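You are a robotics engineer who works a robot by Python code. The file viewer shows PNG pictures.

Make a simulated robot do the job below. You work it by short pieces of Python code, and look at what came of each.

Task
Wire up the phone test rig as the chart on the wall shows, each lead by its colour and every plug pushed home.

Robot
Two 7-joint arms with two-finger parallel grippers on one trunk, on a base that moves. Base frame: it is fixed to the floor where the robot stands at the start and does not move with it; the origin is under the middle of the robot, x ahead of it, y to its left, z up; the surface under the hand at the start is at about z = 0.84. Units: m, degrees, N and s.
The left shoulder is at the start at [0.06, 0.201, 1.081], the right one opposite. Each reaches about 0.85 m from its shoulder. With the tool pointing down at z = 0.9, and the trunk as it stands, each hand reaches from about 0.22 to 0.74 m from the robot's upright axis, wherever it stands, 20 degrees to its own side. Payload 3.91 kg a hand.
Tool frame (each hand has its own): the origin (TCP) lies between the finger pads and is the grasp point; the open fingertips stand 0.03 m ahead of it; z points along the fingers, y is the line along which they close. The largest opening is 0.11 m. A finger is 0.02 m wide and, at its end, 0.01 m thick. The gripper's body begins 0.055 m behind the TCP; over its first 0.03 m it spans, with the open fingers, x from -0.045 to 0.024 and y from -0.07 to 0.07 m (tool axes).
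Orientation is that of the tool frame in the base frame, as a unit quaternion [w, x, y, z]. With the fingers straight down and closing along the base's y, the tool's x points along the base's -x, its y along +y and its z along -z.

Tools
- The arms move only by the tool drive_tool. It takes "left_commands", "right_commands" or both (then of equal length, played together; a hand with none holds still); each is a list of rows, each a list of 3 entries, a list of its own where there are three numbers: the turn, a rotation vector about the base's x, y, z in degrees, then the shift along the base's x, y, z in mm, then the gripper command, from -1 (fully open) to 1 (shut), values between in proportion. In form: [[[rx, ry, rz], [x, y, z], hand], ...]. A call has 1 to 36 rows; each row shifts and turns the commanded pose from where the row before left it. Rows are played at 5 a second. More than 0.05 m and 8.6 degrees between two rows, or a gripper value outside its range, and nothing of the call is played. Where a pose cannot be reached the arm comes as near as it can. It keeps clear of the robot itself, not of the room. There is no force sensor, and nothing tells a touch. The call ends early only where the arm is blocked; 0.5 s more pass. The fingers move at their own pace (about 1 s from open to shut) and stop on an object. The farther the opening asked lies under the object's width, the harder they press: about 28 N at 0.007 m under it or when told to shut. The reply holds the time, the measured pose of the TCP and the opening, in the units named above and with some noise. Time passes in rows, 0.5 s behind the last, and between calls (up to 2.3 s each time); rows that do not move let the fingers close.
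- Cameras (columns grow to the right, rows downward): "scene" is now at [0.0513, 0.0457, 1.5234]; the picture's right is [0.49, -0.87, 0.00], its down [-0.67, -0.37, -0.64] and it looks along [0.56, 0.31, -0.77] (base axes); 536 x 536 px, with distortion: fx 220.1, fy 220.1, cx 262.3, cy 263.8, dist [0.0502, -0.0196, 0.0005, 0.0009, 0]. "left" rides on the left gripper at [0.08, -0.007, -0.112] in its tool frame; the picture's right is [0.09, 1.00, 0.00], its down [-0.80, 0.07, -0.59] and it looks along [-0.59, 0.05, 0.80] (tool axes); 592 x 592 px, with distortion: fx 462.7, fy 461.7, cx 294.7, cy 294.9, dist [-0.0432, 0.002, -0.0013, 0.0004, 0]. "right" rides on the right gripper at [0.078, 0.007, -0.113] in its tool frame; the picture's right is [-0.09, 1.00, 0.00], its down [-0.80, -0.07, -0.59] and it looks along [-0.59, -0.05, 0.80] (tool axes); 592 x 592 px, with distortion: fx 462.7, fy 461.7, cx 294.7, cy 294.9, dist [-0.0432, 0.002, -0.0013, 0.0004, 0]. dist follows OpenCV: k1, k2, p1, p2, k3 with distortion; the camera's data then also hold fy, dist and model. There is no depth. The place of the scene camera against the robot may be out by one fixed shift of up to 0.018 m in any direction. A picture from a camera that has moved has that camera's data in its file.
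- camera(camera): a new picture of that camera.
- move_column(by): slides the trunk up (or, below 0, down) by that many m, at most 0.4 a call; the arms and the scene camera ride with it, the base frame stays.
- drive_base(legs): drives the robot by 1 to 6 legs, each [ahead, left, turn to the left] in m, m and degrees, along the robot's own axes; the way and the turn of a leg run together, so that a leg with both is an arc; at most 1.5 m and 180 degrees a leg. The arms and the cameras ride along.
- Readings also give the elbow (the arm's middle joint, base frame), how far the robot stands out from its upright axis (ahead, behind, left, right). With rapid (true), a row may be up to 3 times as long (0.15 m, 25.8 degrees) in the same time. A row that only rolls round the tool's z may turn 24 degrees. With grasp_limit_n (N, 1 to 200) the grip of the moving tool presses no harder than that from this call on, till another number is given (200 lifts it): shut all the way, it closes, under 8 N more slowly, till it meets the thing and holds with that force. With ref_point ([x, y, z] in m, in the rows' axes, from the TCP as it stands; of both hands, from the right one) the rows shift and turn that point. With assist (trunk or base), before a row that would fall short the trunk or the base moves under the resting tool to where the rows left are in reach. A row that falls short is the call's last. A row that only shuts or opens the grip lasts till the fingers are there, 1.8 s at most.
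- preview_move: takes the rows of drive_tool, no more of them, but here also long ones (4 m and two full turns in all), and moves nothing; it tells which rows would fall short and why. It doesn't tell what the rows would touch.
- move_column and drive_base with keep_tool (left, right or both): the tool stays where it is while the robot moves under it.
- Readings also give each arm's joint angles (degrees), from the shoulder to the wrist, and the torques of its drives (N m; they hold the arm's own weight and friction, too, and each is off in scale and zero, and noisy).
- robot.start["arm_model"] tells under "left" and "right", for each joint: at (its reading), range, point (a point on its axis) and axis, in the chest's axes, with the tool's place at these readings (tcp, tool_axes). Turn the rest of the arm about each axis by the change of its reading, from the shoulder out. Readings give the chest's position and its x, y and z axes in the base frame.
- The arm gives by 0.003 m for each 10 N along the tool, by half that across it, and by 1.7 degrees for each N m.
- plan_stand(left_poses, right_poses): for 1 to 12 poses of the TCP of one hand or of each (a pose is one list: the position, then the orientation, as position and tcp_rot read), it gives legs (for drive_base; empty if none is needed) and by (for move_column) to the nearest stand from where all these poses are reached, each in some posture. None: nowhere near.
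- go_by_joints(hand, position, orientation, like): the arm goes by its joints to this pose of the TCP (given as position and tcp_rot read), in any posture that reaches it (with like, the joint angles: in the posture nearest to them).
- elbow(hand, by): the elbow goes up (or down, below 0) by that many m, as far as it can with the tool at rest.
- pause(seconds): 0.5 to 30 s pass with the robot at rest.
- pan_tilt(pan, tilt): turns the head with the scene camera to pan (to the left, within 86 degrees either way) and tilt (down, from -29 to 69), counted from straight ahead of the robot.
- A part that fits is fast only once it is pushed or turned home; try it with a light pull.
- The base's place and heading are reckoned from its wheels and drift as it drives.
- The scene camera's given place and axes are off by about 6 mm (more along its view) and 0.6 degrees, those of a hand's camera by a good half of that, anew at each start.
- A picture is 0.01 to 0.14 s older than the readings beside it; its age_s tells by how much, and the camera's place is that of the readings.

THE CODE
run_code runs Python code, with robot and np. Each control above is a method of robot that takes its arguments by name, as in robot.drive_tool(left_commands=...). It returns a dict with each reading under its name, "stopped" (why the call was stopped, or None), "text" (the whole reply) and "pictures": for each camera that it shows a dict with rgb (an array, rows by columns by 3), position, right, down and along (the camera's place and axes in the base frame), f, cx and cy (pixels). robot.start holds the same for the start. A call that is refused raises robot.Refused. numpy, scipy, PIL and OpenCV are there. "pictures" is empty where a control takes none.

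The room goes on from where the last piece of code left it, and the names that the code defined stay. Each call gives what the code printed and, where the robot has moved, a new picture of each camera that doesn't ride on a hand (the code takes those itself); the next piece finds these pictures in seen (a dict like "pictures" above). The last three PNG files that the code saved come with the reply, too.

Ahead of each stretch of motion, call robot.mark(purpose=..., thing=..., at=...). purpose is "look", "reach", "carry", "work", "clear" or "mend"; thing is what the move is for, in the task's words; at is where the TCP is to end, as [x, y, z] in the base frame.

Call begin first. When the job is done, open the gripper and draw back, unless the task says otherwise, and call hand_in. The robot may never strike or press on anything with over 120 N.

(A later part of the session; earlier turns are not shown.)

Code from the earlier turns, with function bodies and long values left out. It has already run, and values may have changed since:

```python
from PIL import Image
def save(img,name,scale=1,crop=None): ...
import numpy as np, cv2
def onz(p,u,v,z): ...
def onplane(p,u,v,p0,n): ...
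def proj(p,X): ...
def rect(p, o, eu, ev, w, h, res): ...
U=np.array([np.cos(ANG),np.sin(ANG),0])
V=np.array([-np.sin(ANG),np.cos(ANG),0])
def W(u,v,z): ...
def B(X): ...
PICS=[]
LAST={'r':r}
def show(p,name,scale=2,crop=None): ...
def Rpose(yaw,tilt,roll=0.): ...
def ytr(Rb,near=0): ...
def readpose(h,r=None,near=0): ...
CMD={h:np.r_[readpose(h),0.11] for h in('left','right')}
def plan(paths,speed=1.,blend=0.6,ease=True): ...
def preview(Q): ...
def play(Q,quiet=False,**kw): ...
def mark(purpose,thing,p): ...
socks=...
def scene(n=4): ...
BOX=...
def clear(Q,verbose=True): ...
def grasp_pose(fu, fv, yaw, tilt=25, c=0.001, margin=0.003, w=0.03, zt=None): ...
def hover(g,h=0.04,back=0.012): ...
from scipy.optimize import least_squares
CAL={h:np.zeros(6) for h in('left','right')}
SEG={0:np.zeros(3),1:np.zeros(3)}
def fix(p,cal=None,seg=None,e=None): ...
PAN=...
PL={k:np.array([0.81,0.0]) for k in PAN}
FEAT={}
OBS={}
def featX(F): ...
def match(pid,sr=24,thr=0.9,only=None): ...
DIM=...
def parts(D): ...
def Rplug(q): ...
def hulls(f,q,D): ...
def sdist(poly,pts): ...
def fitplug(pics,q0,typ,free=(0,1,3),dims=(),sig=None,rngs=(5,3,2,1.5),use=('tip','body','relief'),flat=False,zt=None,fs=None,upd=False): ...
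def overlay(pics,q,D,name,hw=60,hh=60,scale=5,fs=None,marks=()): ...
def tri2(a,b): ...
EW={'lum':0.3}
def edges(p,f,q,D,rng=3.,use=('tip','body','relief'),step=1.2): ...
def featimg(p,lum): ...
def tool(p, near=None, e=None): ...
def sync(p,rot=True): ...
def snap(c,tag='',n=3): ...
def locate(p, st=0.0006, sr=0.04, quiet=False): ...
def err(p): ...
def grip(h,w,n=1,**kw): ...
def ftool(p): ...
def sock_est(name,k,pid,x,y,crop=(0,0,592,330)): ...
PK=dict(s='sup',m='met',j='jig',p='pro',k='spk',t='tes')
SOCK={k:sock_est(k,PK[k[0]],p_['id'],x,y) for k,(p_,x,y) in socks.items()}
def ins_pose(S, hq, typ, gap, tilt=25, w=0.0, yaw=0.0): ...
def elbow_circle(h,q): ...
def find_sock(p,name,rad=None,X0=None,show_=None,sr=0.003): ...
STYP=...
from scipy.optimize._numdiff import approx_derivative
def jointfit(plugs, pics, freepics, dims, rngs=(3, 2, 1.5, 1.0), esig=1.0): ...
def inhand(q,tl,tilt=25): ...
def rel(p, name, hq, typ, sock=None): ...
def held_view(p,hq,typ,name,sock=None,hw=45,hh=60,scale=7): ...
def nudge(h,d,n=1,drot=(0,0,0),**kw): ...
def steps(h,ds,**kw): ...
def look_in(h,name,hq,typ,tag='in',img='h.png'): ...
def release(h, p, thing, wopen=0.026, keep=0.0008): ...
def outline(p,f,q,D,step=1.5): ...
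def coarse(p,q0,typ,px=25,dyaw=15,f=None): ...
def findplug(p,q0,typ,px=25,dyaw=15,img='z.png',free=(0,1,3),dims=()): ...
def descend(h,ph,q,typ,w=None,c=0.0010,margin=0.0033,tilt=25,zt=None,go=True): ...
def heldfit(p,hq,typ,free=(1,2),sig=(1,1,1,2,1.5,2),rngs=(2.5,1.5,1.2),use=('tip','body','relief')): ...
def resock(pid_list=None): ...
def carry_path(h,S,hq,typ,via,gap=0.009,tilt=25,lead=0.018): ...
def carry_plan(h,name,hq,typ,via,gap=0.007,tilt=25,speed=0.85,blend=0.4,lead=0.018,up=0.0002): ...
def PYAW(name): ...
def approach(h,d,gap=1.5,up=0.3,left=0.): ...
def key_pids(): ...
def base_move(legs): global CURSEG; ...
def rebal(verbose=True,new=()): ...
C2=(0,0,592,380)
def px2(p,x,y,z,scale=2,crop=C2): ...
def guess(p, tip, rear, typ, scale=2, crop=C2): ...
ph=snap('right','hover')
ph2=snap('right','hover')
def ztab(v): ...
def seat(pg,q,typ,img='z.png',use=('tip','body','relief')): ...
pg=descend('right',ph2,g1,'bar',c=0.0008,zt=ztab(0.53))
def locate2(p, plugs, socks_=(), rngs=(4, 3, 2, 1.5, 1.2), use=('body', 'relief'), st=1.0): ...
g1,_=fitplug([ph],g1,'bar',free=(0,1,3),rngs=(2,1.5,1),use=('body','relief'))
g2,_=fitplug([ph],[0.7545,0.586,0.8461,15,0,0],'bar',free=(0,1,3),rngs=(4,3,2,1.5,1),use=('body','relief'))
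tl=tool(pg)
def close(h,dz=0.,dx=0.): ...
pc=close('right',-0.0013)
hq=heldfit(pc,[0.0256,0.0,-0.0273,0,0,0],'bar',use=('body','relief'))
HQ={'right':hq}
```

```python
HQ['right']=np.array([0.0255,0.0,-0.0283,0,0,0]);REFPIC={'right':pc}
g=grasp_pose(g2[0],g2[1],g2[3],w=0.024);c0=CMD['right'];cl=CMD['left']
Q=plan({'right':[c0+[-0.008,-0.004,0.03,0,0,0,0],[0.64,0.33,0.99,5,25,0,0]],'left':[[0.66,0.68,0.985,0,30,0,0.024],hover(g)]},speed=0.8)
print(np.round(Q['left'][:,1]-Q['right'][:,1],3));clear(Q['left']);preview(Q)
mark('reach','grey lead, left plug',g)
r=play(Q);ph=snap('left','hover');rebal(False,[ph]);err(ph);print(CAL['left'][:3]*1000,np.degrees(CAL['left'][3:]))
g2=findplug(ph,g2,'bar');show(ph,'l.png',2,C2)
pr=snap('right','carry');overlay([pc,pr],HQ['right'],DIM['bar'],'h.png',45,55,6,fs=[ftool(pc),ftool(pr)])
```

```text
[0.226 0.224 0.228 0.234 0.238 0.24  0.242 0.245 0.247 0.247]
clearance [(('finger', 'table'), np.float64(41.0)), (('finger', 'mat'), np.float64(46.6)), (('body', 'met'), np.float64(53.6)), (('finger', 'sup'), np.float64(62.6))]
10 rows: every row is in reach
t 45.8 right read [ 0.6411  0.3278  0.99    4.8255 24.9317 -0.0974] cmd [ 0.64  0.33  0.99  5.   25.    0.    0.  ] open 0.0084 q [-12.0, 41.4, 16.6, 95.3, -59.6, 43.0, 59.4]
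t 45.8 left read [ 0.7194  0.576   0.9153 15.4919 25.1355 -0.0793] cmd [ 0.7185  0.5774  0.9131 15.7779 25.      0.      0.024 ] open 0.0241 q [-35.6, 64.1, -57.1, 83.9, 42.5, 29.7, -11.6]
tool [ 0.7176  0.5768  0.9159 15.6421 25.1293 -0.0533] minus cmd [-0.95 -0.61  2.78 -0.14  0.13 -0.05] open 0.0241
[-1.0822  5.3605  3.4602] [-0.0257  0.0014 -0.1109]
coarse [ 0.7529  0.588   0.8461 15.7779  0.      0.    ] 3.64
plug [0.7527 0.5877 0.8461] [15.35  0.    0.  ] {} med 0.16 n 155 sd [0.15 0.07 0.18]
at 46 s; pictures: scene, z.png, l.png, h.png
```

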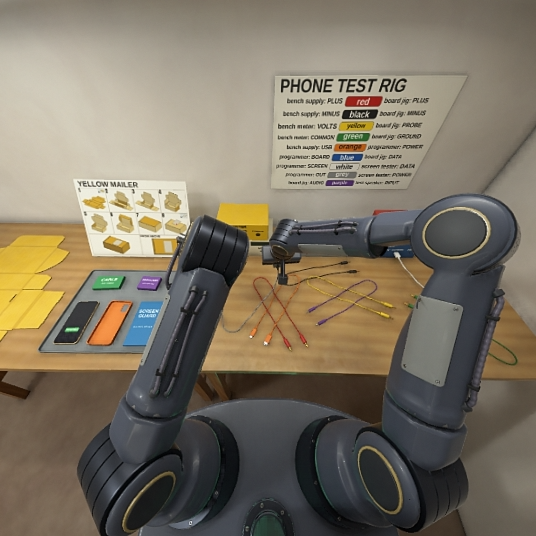

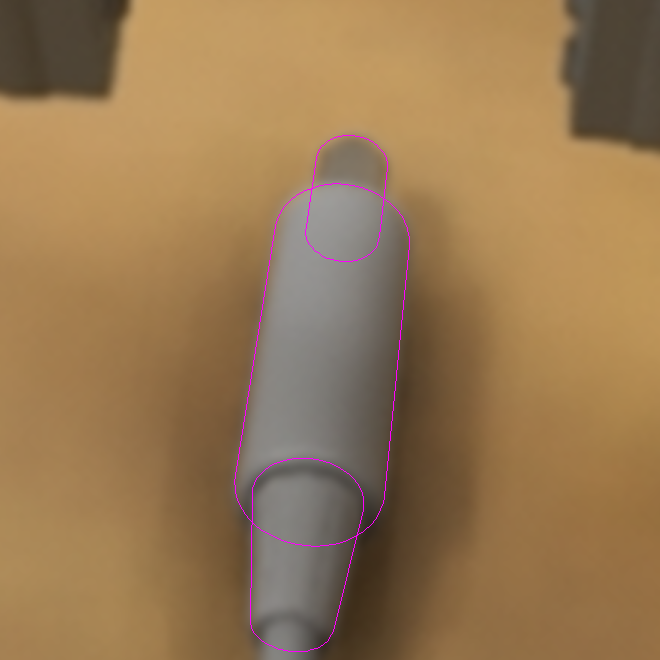

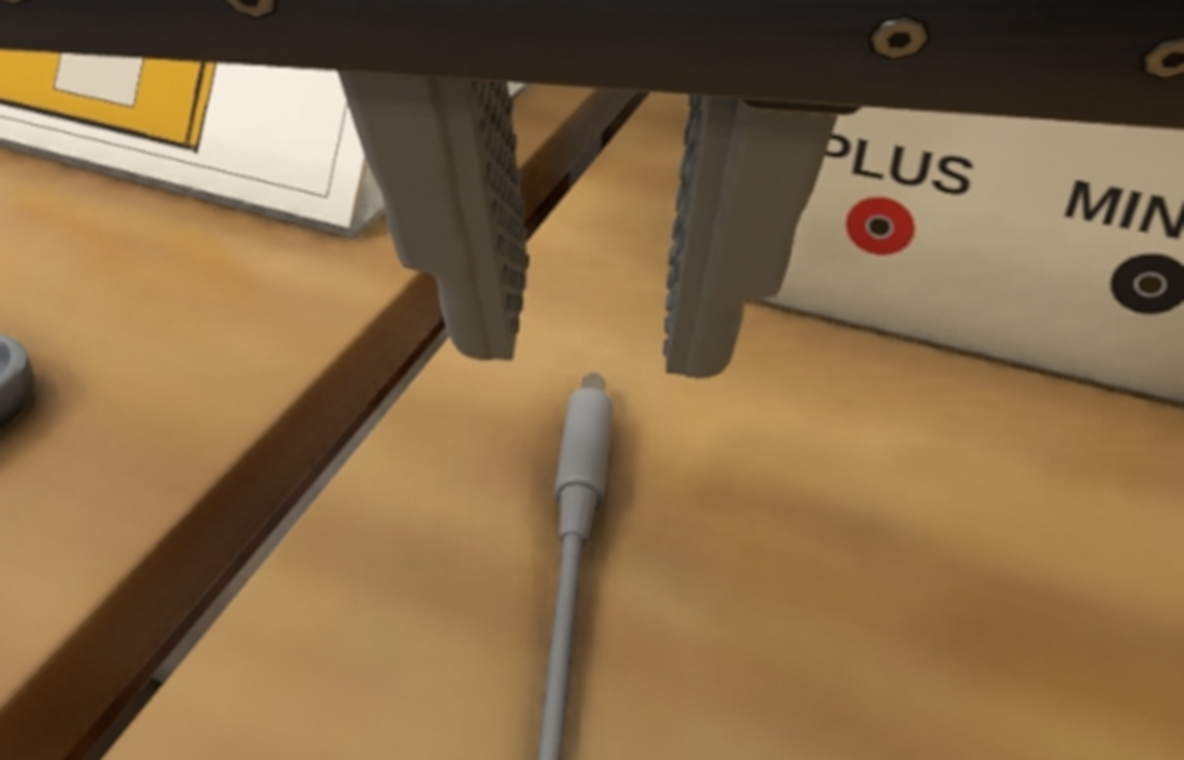

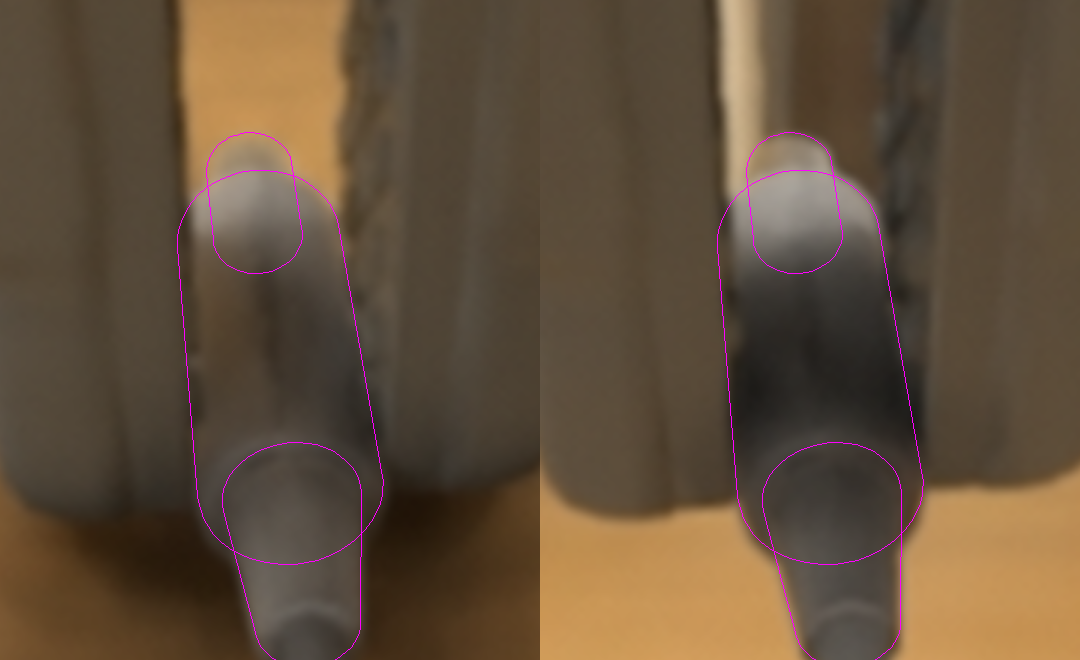

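```python
pg=descend('left',ph,g2,'bar',c=0.0005,zt=ztab(0.58))
vis=[n for n in('sPLUS','sMINUS') if 12<proj(fix(pg),W(*SOCK[n]))[0].min() and proj(fix(pg),W(*SOCK[n]))[0].max()<580 and pg['hm'][tuple(proj(fix(pg),W(*SOCK[n]))[0][::-1].astype(int))]>0];print(vis)
hz=seat(pg,g2,'bar');locate2(pg,[(g2,'bar')],vis);tl=tool(pg);print(inhand(g2,tl),'clear',(tl[2]-0.03142-ztab(0.58))*1000);show(pg,'l.png',2,C2)
```

```text
clearance [(('finger', 'table'), np.float64(1.0)), (('body', 'met'), np.float64(44.0)), (('body', 'sup'), np.float64(46.1)), (('body', 'mat'), np.float64(50.4))]
locate: no features
tool [ 0.7299  0.5821  0.8698 15.6343 25.0465 -0.0084] minus cmd [ 1.29  1.05 -3.31  0.28  0.05 -0.01] open 0.0241
read-cmd [ 2.22 -0.14 -1.74  0.14  0.14 -0.08] q [-30.8, 68.8, -53.9, 80.6, 45.8, 26.6, -13.9] torq [-6.97, -17.28, -3.4, -3.96, 0.17, -0.51, 0.14]
[]
prior [ 0.0241 -0.0003 -0.0255 -0.2842 -0.0465  0.0081] feats 0 tip clearance -1.1
plug [ 0.022  -0.0011 -0.0255] [-0.52 -0.05  0.01] {} med 0.10 n 166 sd [0.16 0.06 0.17]
shift [1.56 0.74 1.36]
tool [ 0.7314  0.5829  0.8712 15.6343 25.0465 -0.0084] minus cmd [ 2.85  1.79 -1.95  0.28  0.05 -0.01] open 0.0241
[ 0.0218 -0.0011 -0.0251 -0.2842 -0.0465  0.0081] clear -1.4525901797355356
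at 47 s; pictures: scene, z.png, l.png
```

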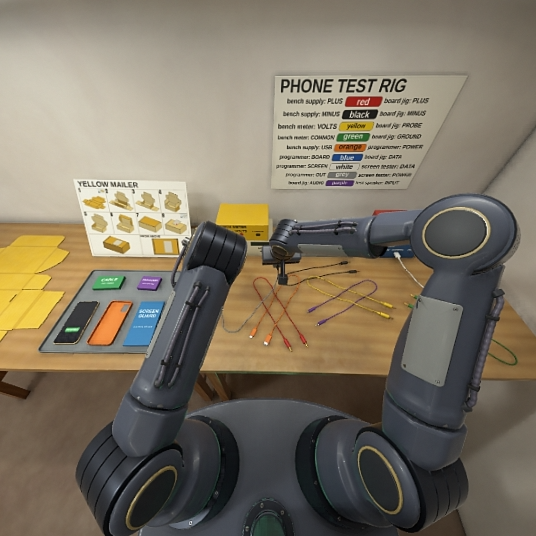

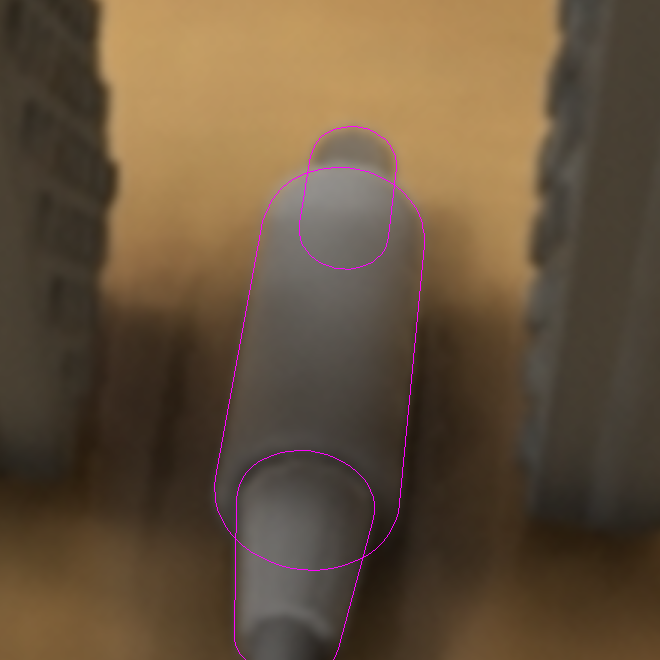

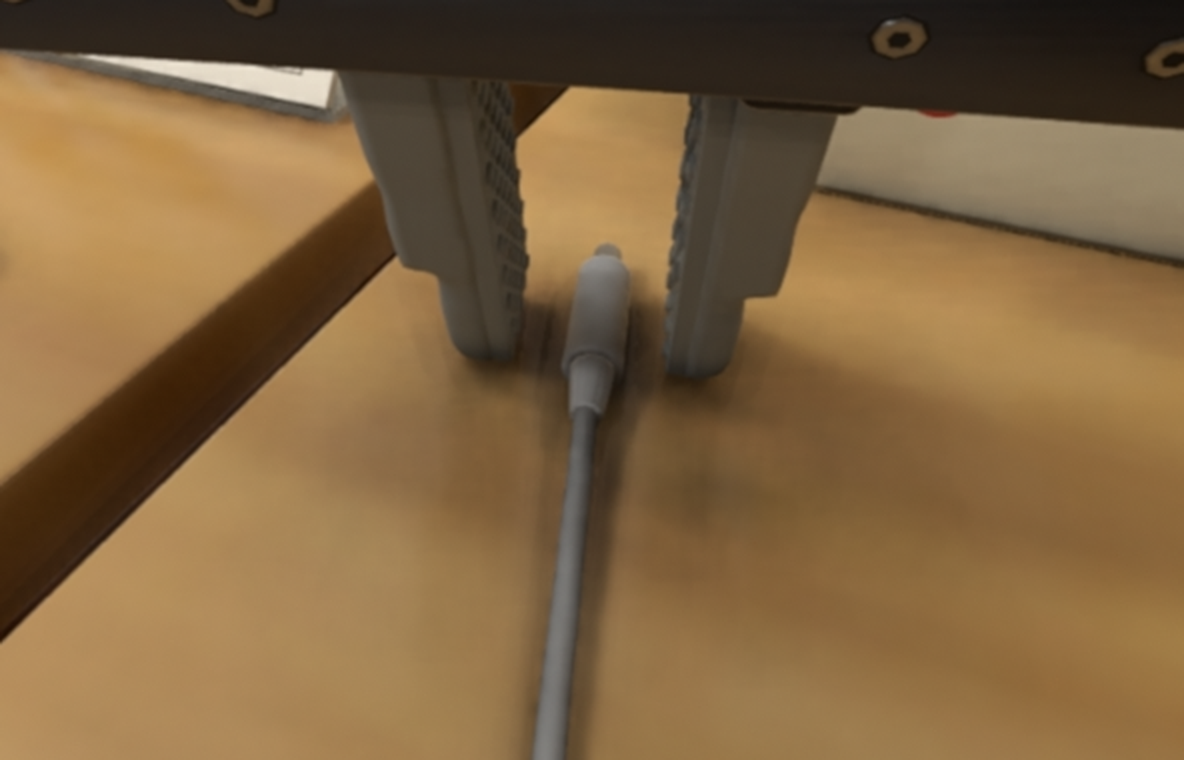

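```python
def topim(p,u0,u1,v0,v1,res,z): return rect(fix(p),W(u1,v1,z),-V,-U,v1-v0,u1-u0,res)
zt=ztab(0.58);A=topim(ph,0.64,0.86,0.46,0.72,0.0004,zt);Bm=topim(pg,0.64,0.86,0.46,0.72,0.0004,zt)
gA=cv2.cvtColor(A,cv2.COLOR_RGB2GRAY);gB=cv2.cvtColor(Bm,cv2.COLOR_RGB2GRAY)
Image.fromarray(np.hstack([A,Bm])).save('o.png');Image.fromarray(np.dstack([gA,gB,gB])).resize((1300,1100),Image.BICUBIC).save('z.png')
```

```text
at 47 s; pictures: o.png, z.png
```

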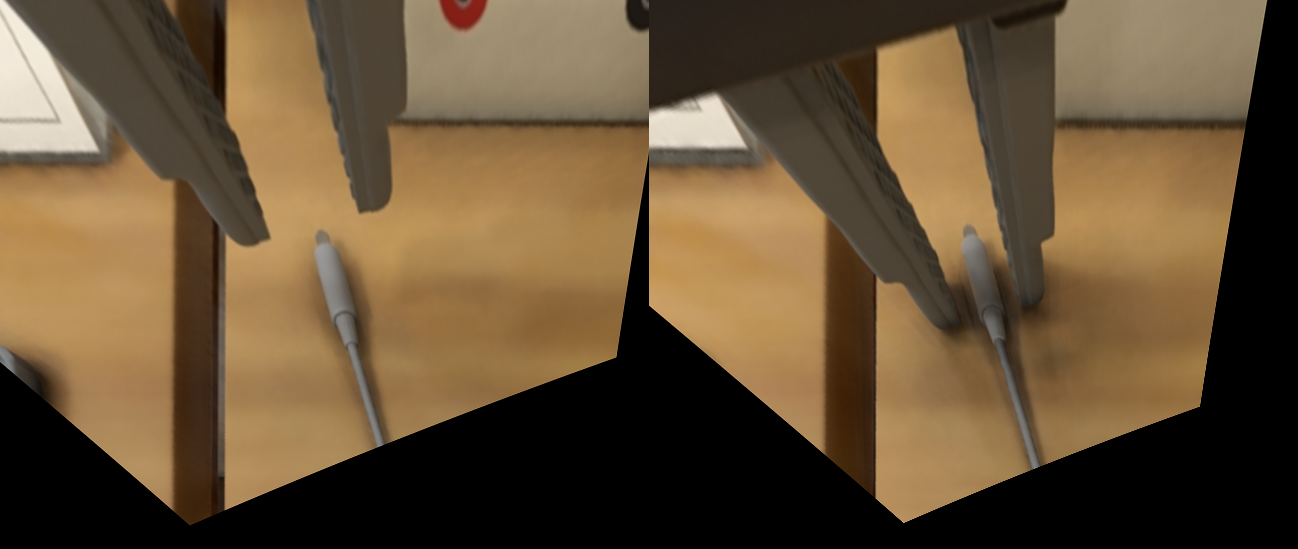

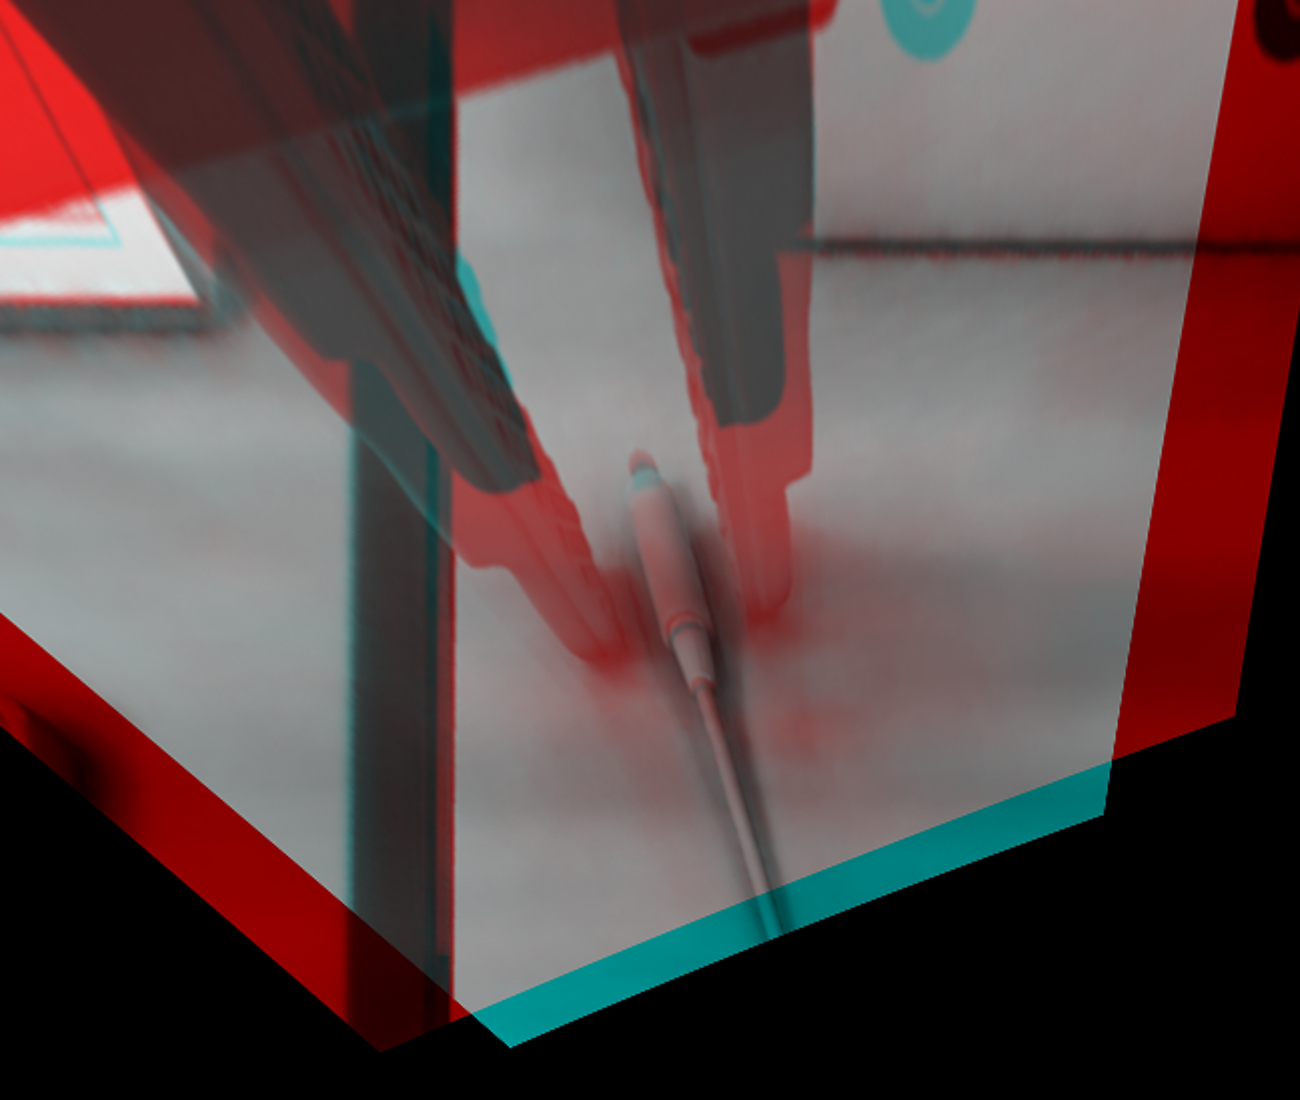

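```python
pc=close('left');HQ['left']=heldfit(pc,[0.0238,0.0,-0.0264,0,0,0],'bar',use=('body','relief','tip'));REFPIC['left']=pc
overlay([pc],HQ['left'],DIM['bar'],'z.png',55,55,6,fs=[ftool(pc)])
cl=CMD['left'];cr_=CMD['right']
Q=plan({'left':[cl+[-0.008,0,0.03,0,0,0,0],[0.62,0.54,1.13,0,30,0,0]],'right':[[0.62,0.20,1.13,0,30,0,0]]},speed=0.9);clear(Q['left']);clear(Q['right']);preview(Q)
```

```text
open 0.0084
plug [ 0.0238  0.0001 -0.0267] [0. 0. 0.] {} med 0.22 n 123 sd [0.05 0.13]
clearance [(('finger', 'table'), np.float64(14.1)), (('body', 'met'), np.float64(48.4)), (('body', 'sup'), np.float64(55.5)), (('body', 'card'), np.float64(55.7))]
clearance [(('finger', 'table'), np.float64(124.7)), (('finger', 'met'), np.float64(150.6)), (('finger', 'sup'), np.float64(155.1)), (('finger', 'jig'), np.float64(156.7))]
9 rows: every row is in reach
at 48 s; pictures: scene, z.png
```

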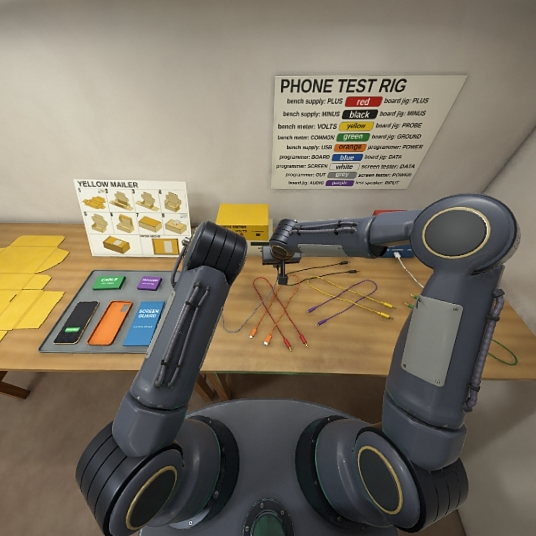

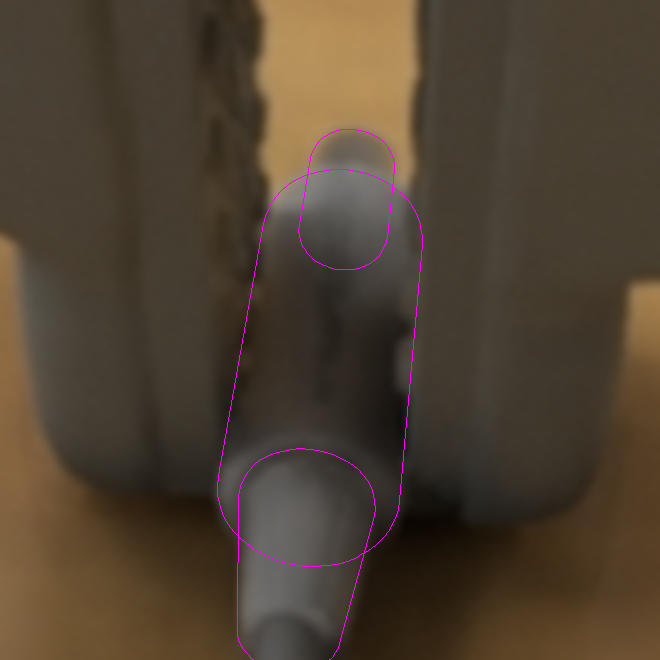

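```python
mark('carry','grey lead to the screen tester and programmer',[0.62,-0.126,1.13])
r=play(Q);print(r['stands out'])
S2=scene(1);save(S2['rgb'],'s.png',3,(120,160,420,400))
```

```text
t 50.7 left read [ 0.6204  0.5384  1.1292  0.2863 29.6747  0.0754] cmd [ 0.62  0.54  1.13  0.   30.    0.    0.  ] open 0.0084 q [-69.0, 38.0, -78.7, 96.9, 26.3, 43.8, -16.0]
t 50.7 right read [ 0.6204  0.1989  1.1304 -0.0196 30.085  -0.2848] cmd [ 0.62  0.2   1.13  0.   30.    0.    0.  ] open 0.0084 q [0.6, 16.6, 21.0, 97.7, -44.2, 50.4, 37.6]
[0.553, 0.287, 0.292, 0.387]
at 51 s; pictures: scene, s.png
```

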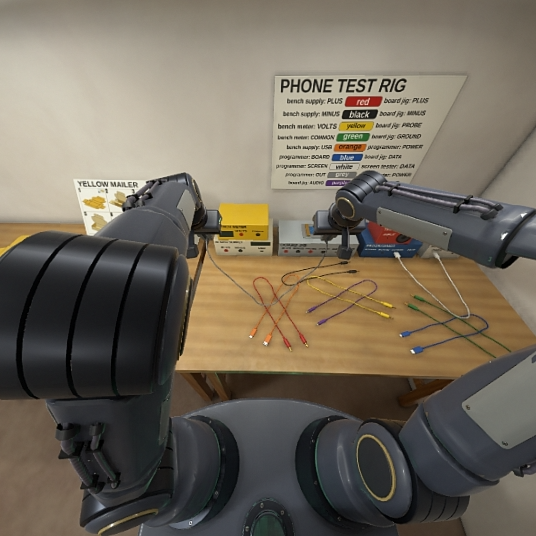

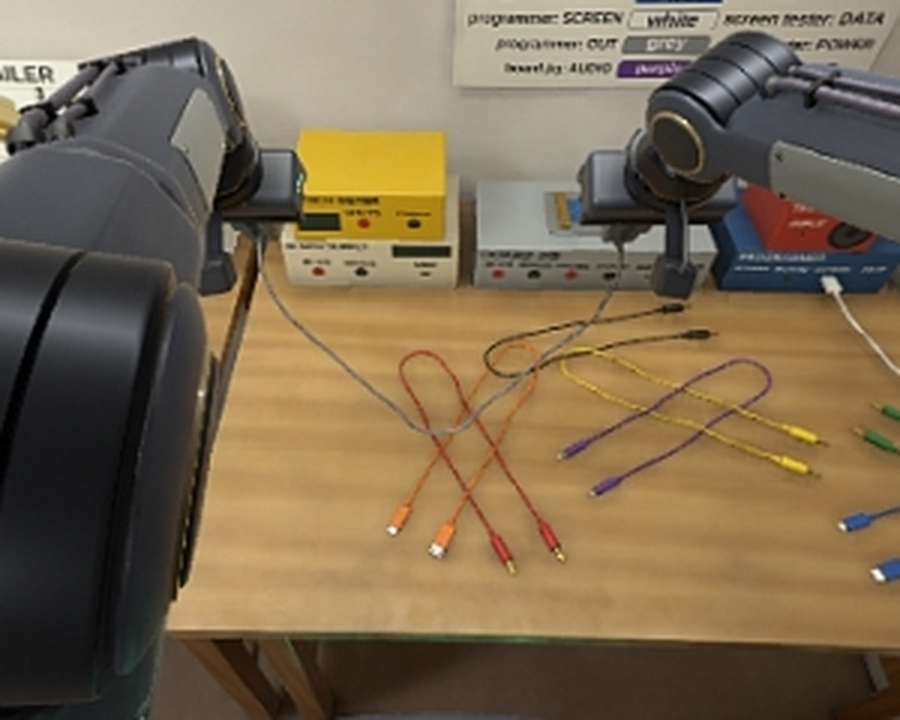

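```python
print('elbowL',B(r['left_elbow']))
r=base_move([[0.006,-0.326,0]])
pr=snap('right','stand3');pl=snap('left','stand3');print(match(pr['id'],sr=40),match(pl['id'],sr=40));rebal(False,[pr,pl]);print(SEG)
show(pr,'r.png',1.6,C2);show(pl,'l.png',1.6,C2)
```

```text
elbowL [0.2251 0.4778 1.3968]
stopped None base [0.1001 0.0398 0.    ] 23.2 chest [0.1019 0.0383 1.0834]
left [ 0.6284  0.2102  1.13   -0.249  30.      0.      0.    ] [ 0.6282  0.2076  1.1274 -0.0684 29.6701  0.0531]
right [ 0.6269 -0.1298  1.13   -0.249  30.      0.      0.    ] [ 0.6269 -0.1298  1.1302 -0.2463 29.8505 -0.1781]
(119, array([-2.8999,  1.7897])) (119, array([-0.3612,  0.7338]))
{0: array([0., 0., 0.]), 1: array([0., 0., 0.]), 2: array([-0.0006,  0.001 ,  0.0012]), 3: array([ 0.0007, -0.0006,  0.0034])}
at 56 s; pictures: scene, r.png, l.png
```

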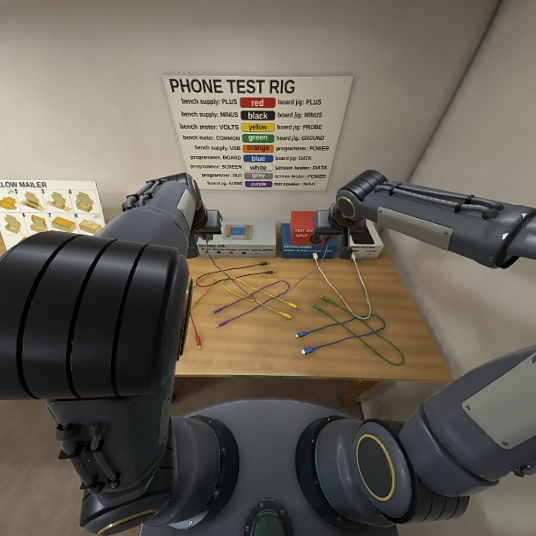

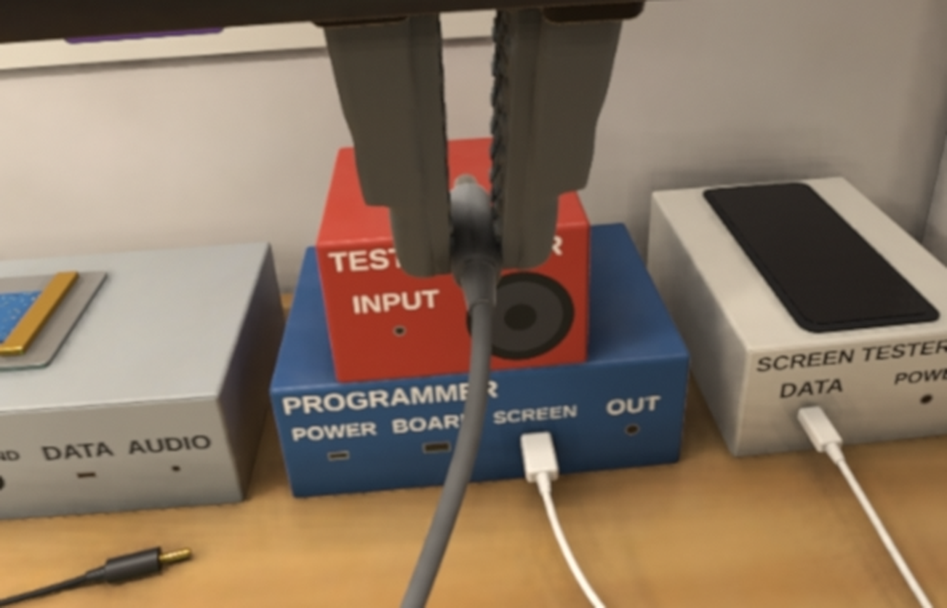

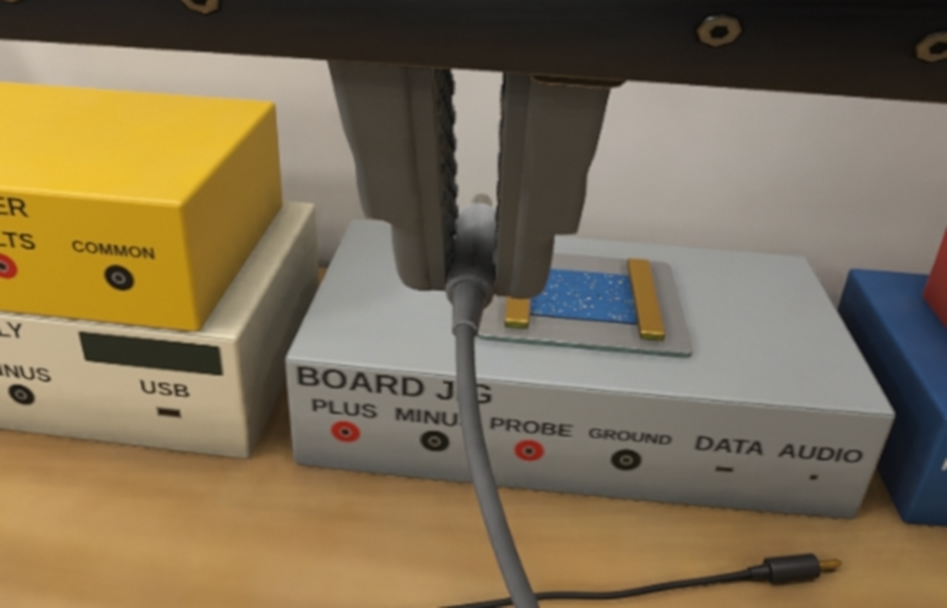

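```python
SOBS={}
def set_sock(nme,pid,X0=None,sr=0.004):
    p=PICS[pid];S_,sc_=find_sock(p,nme,X0=X0,sr=sr);SOBS[nme]=(pid,proj(fix(p),W(*S_))[0]);SOCK[nme]=S_;return S_,sc_
def resock():
    for nme,(pid,uv) in SOBS.items():
        k=PK[nme[0]];vm=(PAN[k][0]+PAN[k][1])/2;SOCK[nme]=B(onplane(fix(PICS[pid]),*uv,W(PL[k][0],vm,0.9),U-PL[k][1]*V))
for nme,pid in dict(sPLUS=33,sMINUS=33,sUSB=31,mVOLTS=30,mCOMMON=31,jPLUS=31,jMINUS=29,jPROBE=29,jGROUND=29,jDATA=29,jAUDIO=29,pPOWER=28,pBOARD=28,pSCREEN=6,pOUT=7,kINPUT=28,tDATA=10,tPOWER=10).items():
    X0=sock_est(nme,PK[nme[0]],socks[nme][0]['id'],*socks[nme][1:]);print(nme,np.round(X0,4),*set_sock(nme,pid,X0,0.002))
def ins_pose(S,hq,typ,gap,tilt=25,w=0.0,yaw=0.,roll=0.):
    Rp=Rplug(hq);Rg=Rplug([0,0,0,yaw,0,roll]);Rw=Rg@Rp.T;Rt=Rw@Rpose(0,tilt,0)
    face=np.array(S)-Rg[:,0]*(gap+DIM[typ]['l']/1000)
    return np.r_[face-Rw@hq[:3],ytr(Rt,0),w]
sync(pr);sync(pl)
tR=ins_pose(SOCK['tPOWER'],HQ['right'],'bar',0.007,yaw=PYAW('tPOWER'));print(tR,elbow_circle('right',tR))
for ro in(0,-25,-35,-45):
    tL=ins_pose(SOCK['pOUT'],HQ['left'],'bar',-0.012,roll=ro);print(ro,tL,elbow_circle('left',tL)[0]);clear(ins_pose(SOCK['pOUT'],HQ['left'],'bar',-0.0076,roll=ro,w=0.02))
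```

```text
sPLUS [0.81   0.5353 0.8724] [0.81   0.5354 0.8725] 0.979
sMINUS [0.8097 0.4753 0.8727] [0.8097 0.4754 0.8724] 0.992
sUSB [0.8091 0.3854 0.8725] [0.8091 0.3856 0.8724] 0.995
mVOLTS [0.8095 0.4653 0.9626] [0.8095 0.4654 0.9622] 0.988
mCOMMON [0.8091 0.4005 0.9624] [0.8091 0.4007 0.9623] 0.986
jPLUS [0.8087 0.2838 0.8724] [0.8087 0.2837 0.8723] 0.987
jMINUS [0.8084 0.2336 0.8724] [0.8084 0.2339 0.8722] 0.99
jPROBE [0.8081 0.1819 0.8724] [0.8081 0.182  0.8722] 0.969
jGROUND [0.8078 0.1287 0.8725] [0.8078 0.1289 0.8722] 0.994
jDATA [0.8075 0.076  0.8724] [0.8075 0.0758 0.8722] 0.989
jAUDIO [0.8073 0.028  0.8721] [0.8073 0.0278 0.872 ] 0.986
pPOWER [ 0.8067 -0.0589  0.8722] [ 0.8067 -0.0589  0.872 ] 0.984
pBOARD [ 0.8063 -0.1121  0.8721] [ 0.8063 -0.112   0.872 ] 0.973
pSCREEN [ 0.806 -0.166  0.872] [ 0.806  -0.166   0.8721] 0.983
pOUT [ 0.8056 -0.219   0.8721] [ 0.8056 -0.2189  0.872 ] 0.988
kINPUT [ 0.8064 -0.0991  0.9523] [ 0.8064 -0.099   0.9522] 0.982
tDATA [ 0.805  -0.3193  0.8719] [ 0.805  -0.3191  0.872 ] 0.968
tPOWER [ 0.8046 -0.3896  0.8719] [ 0.8046 -0.3893  0.872 ] 0.996
[ 0.7645 -0.3891  0.9003 -0.3352 25.      0.      0.    ] (np.float64(0.5623570563219091), array([ 0.434 , -0.2819,  1.0838]), np.float64(0.16280925466013368), np.float64(-0.43104952475397107))
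0 [ 0.7862 -0.2191  0.8987  0.     25.      0.      0.    ] 0.7081629234337555
clearance [(('finger', 'pro'), np.float64(4.4)), (('finger', 'spk'), np.float64(7.6)), (('body', 'spk'), np.float64(10.6)), (('wrist', 'spk'), np.float64(25.3))]
-25 [  0.7862  -0.2078   0.8963   0.      25.     -25.       0.    ] 0.6537878299772961
clearance [(('finger', 'pro'), np.float64(4.4)), (('finger', 'spk'), np.float64(7.8)), (('body', 'spk'), np.float64(10.6)), (('body', 'pro'), np.float64(14.1))]
-35 [  0.7862  -0.2037   0.894    0.      25.     -35.       0.    ] 0.636991252635323
clearance [(('finger', 'pro'), np.float64(4.4)), (('finger', 'spk'), np.float64(8.5)), (('body', 'pro'), np.float64(8.6)), (('body', 'spk'), np.float64(10.6))]
-45 [  0.7862  -0.2002   0.891    0.      25.     -45.       0.    ] 0.6242489467743289
clearance [(('finger', 'pro'), np.float64(4.4)), (('body', 'pro'), np.float64(8.6)), (('finger', 'spk'), np.float64(9.7)), (('body', 'spk'), np.float64(10.6))]
at 56 s; pictures: none, as the robot has not moved
```

```python
for k in PAN: BOX[k][0]=PL[k][0]-0.0005
def carry_plan(h,name,hq,typ,via,gap=0.007,tilt=25,speed=0.85,blend=0.4,lead=0.018,up=0.0,roll=0.,other=None):
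    t_=ins_pose(SOCK[name]+[0,0,up],hq,typ,gap,tilt=tilt,yaw=PYAW(name),roll=roll);t_[3]+=360*round(((via[-1][3] if len(via) else CMD[h][3])-t_[3])/360)
    du=np.array([1.,0,0,0,0,0,0]);Q=plan({h:list(via)+[t_-du*(lead+0.006)+[0,0,0.001,0,0,0,0],t_-du*0.006],**(other or {})},speed=speed,blend=blend)
    for k in Q: Q[k]=np.vstack([Q[k],t_-du*0.002,t_]) if k==h else np.vstack([Q[k],Q[k][-1],Q[k][-1]])
    return Q,t_
Q,t_=carry_plan('right','tPOWER',HQ['right'],'bar',[[0.70,-0.37,0.98,0,26,0,0]],other={'left':[[0.63,-0.07,1.13,-10,30,-15,0]]})
clear(Q['right']);clear(Q['left']);preview(Q)
print([round(float(elbow_circle('right',q)[3]),3) for q in Q['right']]);print('elbow',B(LAST['r']['right_elbow']))
```

```text
clearance [(('finger', 'tes'), np.float64(18.0)), (('finger', 'table'), np.float64(28.2)), (('body', 'tes'), np.float64(49.3)), (('body', 'wall'), np.float64(60.8))]
clearance [(('finger', 'spk'), np.float64(183.3)), (('finger', 'met'), np.float64(242.3)), (('finger', 'pro'), np.float64(242.4)), (('body', 'spk'), np.float64(242.6))]
14 rows: every row is in reach
[-0.394, -0.408, -0.423, -0.436, -0.446, -0.453, -0.459, -0.461, -0.459, -0.453, -0.443, -0.435, -0.432, -0.431]
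elbow [ 0.2578 -0.2737  1.3827]
at 56 s; pictures: scene
```

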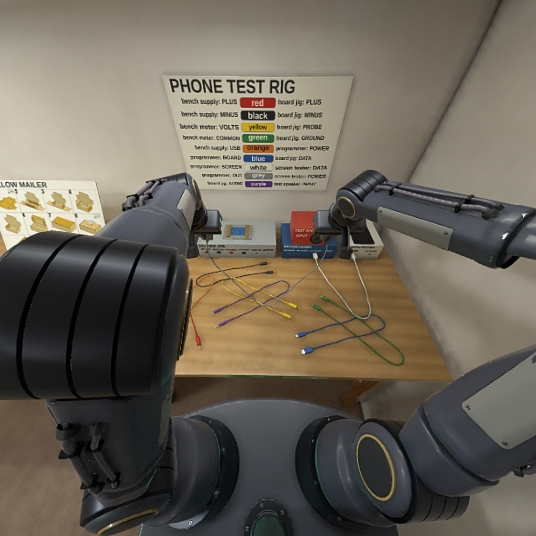

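```python
S2=scene(2)
print('wall',B(onz(S2,359.5,398,0)),B(onz(S2,364,414,0)),'table right edge',B(onz(S2,452,380,0.841)),B(onz(S2,388,245,0.841)))
mark('carry','grey lead plug to screen tester POWER',t_)
k=7;r=play({h:q[:k] for h,q in Q.items()});print('elbow',B(r['right_elbow']),r['stands out'])
```

```text
wall [ 0.469  -0.5352  0.    ] [ 0.3913 -0.5373  0.    ] table right edge [ 0.3508 -0.4864  0.841 ] [ 0.8968 -0.5162  0.841 ]
t 58.6 right read [ 0.6854 -0.321   1.0098  0.0022 26.988  -0.0402] cmd [ 0.686  -0.323   1.0095 -0.0095 26.7326 -0.0072  0.    ] open 0.0084 q [26.9, 29.5, 17.2, 87.5, -33.8, 36.5, 4.0]
t 58.6 left read [ 0.6286  0.042   1.1294 -6.3583 29.9506 -9.2245] cmd [ 0.6295  0.042   1.1297 -5.9014 29.8898 -8.9755  0.    ] open 0.0084 q [-73.4, 45.0, -67.4, 90.2, 34.2, 45.5, -5.2]
elbow [ 0.3112 -0.3327  1.3315] [0.604, 0.287, 0.289, 0.439]
at 59 s; pictures: scene
```

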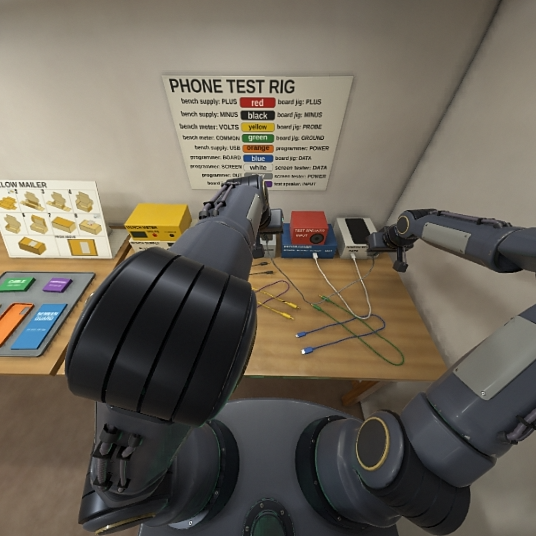

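```python
r=play({h:q[k:] for h,q in Q.items()},quiet=True);print('elbow',B(r['right_elbow']),r['stands out'])
hq=HQ['right'];p,d=look_in('right','tPOWER',hq,'bar','pre');EW.update(ch=0.3,rgb=0.6);h2=heldfit(p,hq,'bar',free=(1,2,3,4));show(p,'r.png',2,C2)
```

```text
elbow [ 0.3944 -0.362   1.2213] [0.682, 0.287, 0.29, 0.487]
locate 43 13 rms 0.25 e [-0.92  0.06 -0.6 ] [ 0.001  0.022 -0.008]
tip-socket: in -5.65 left 1.37 up 0.32 angles [-0.2   0.17 -0.09]
  minus cmd [ 1.27  1.29  0.22  0.13  0.17 -0.09] torq [-7.07, -19.04, 3.2, -5.69, -0.14, -0.31, 0.16] open 0.0084 t 61.4
plug [ 0.0255 -0.0001 -0.0279] [-0.25 -0.49  0.  ] {} med 0.12 n 117 sd [0.07 0.09 0.26 0.78]
at 62 s; pictures: scene, h.png, r.png
```

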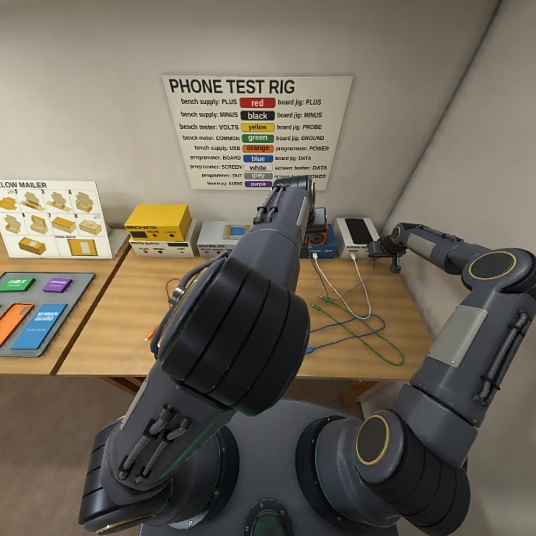

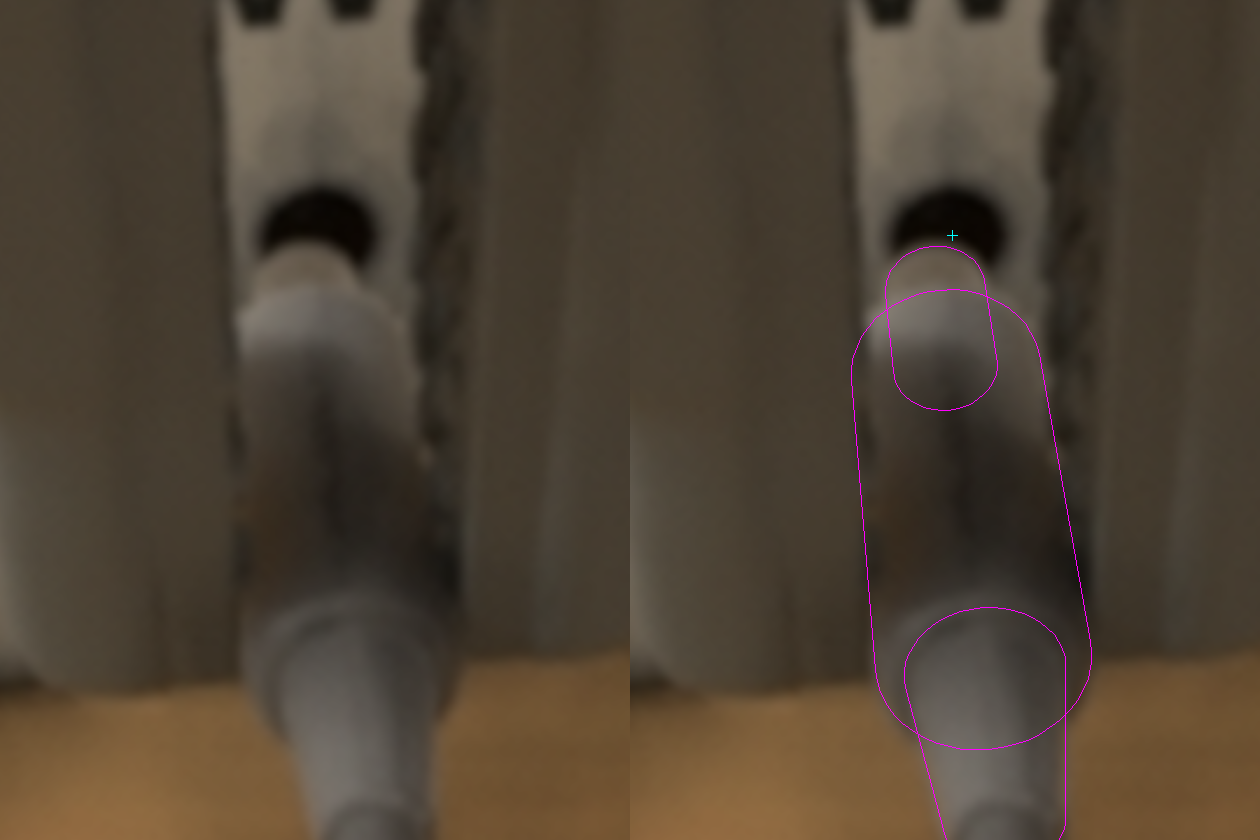

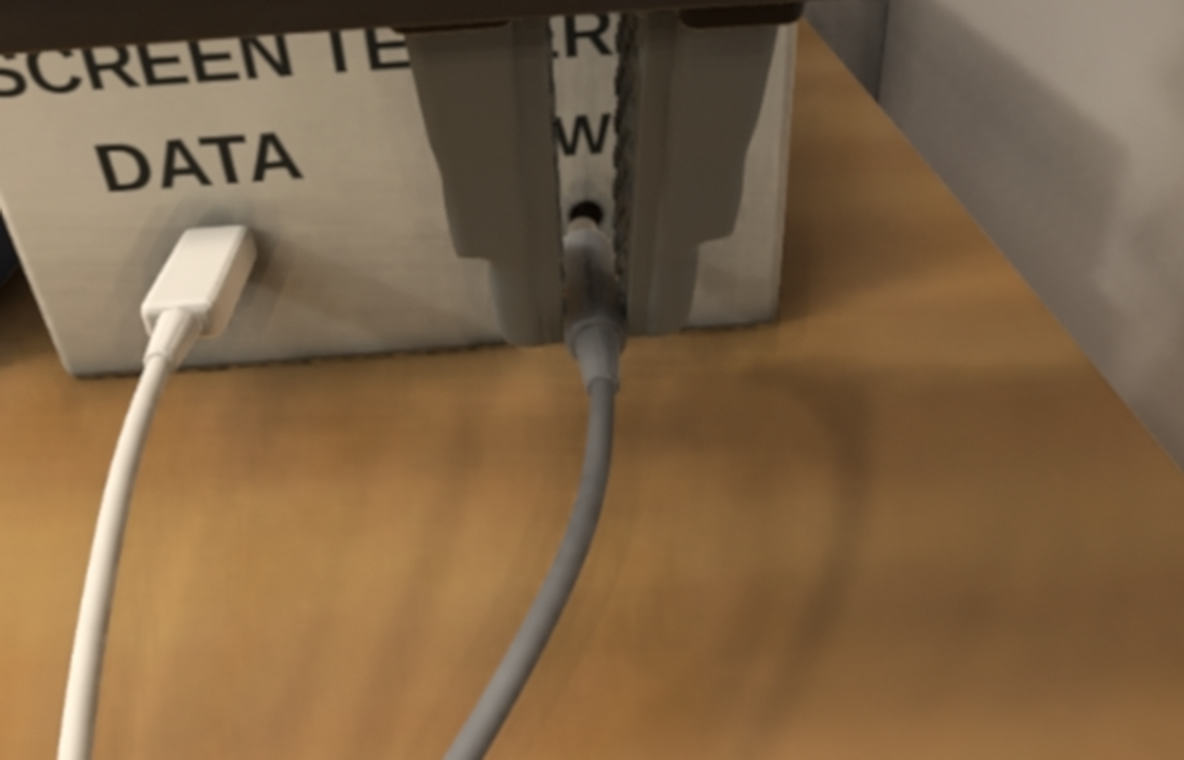

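```python
qq,_=fitplug([p],np.r_[SOCK['tDATA'],-0.3,0,0],'C',free=(0,1,2),rngs=(3,2,1.5,1),use=('body','relief'),sig=[1,0.2,0.2,1,1,1]);print('white C face - socket',(qq[:3]-SOCK['tDATA'])*1000)
mark('work','push the grey lead into screen tester POWER',CMD['right']+[0.014,0,0,0,0,0,0])
r=approach('right',d,gap=1.5,up=-0.1);p,d=look_in('right','tPOWER',hq,'bar','near')
```

```text
plug [ 0.8053 -0.3192  0.8723] [-0.3  0.   0. ] {} med 0.25 n 150 sd [0.39 0.18 0.24]
white C face - socket [ 0.2988 -0.0769  0.2959]
locate 44 13 rms 0.27 e [-0.35  0.46  0.42] [ 0.005  0.019 -0.01 ]
tip-socket: in -1.84 left 0.08 up -0.01 angles [-0.13  0.19 -0.04]
  minus cmd [ 0.92  1.31  0.31  0.2   0.19 -0.04] torq [-6.16, -19.55, 3.38, -6.3, -0.21, -0.4, 0.09] open 0.0083 t 62.5
at 63 s; pictures: scene, h.png
```

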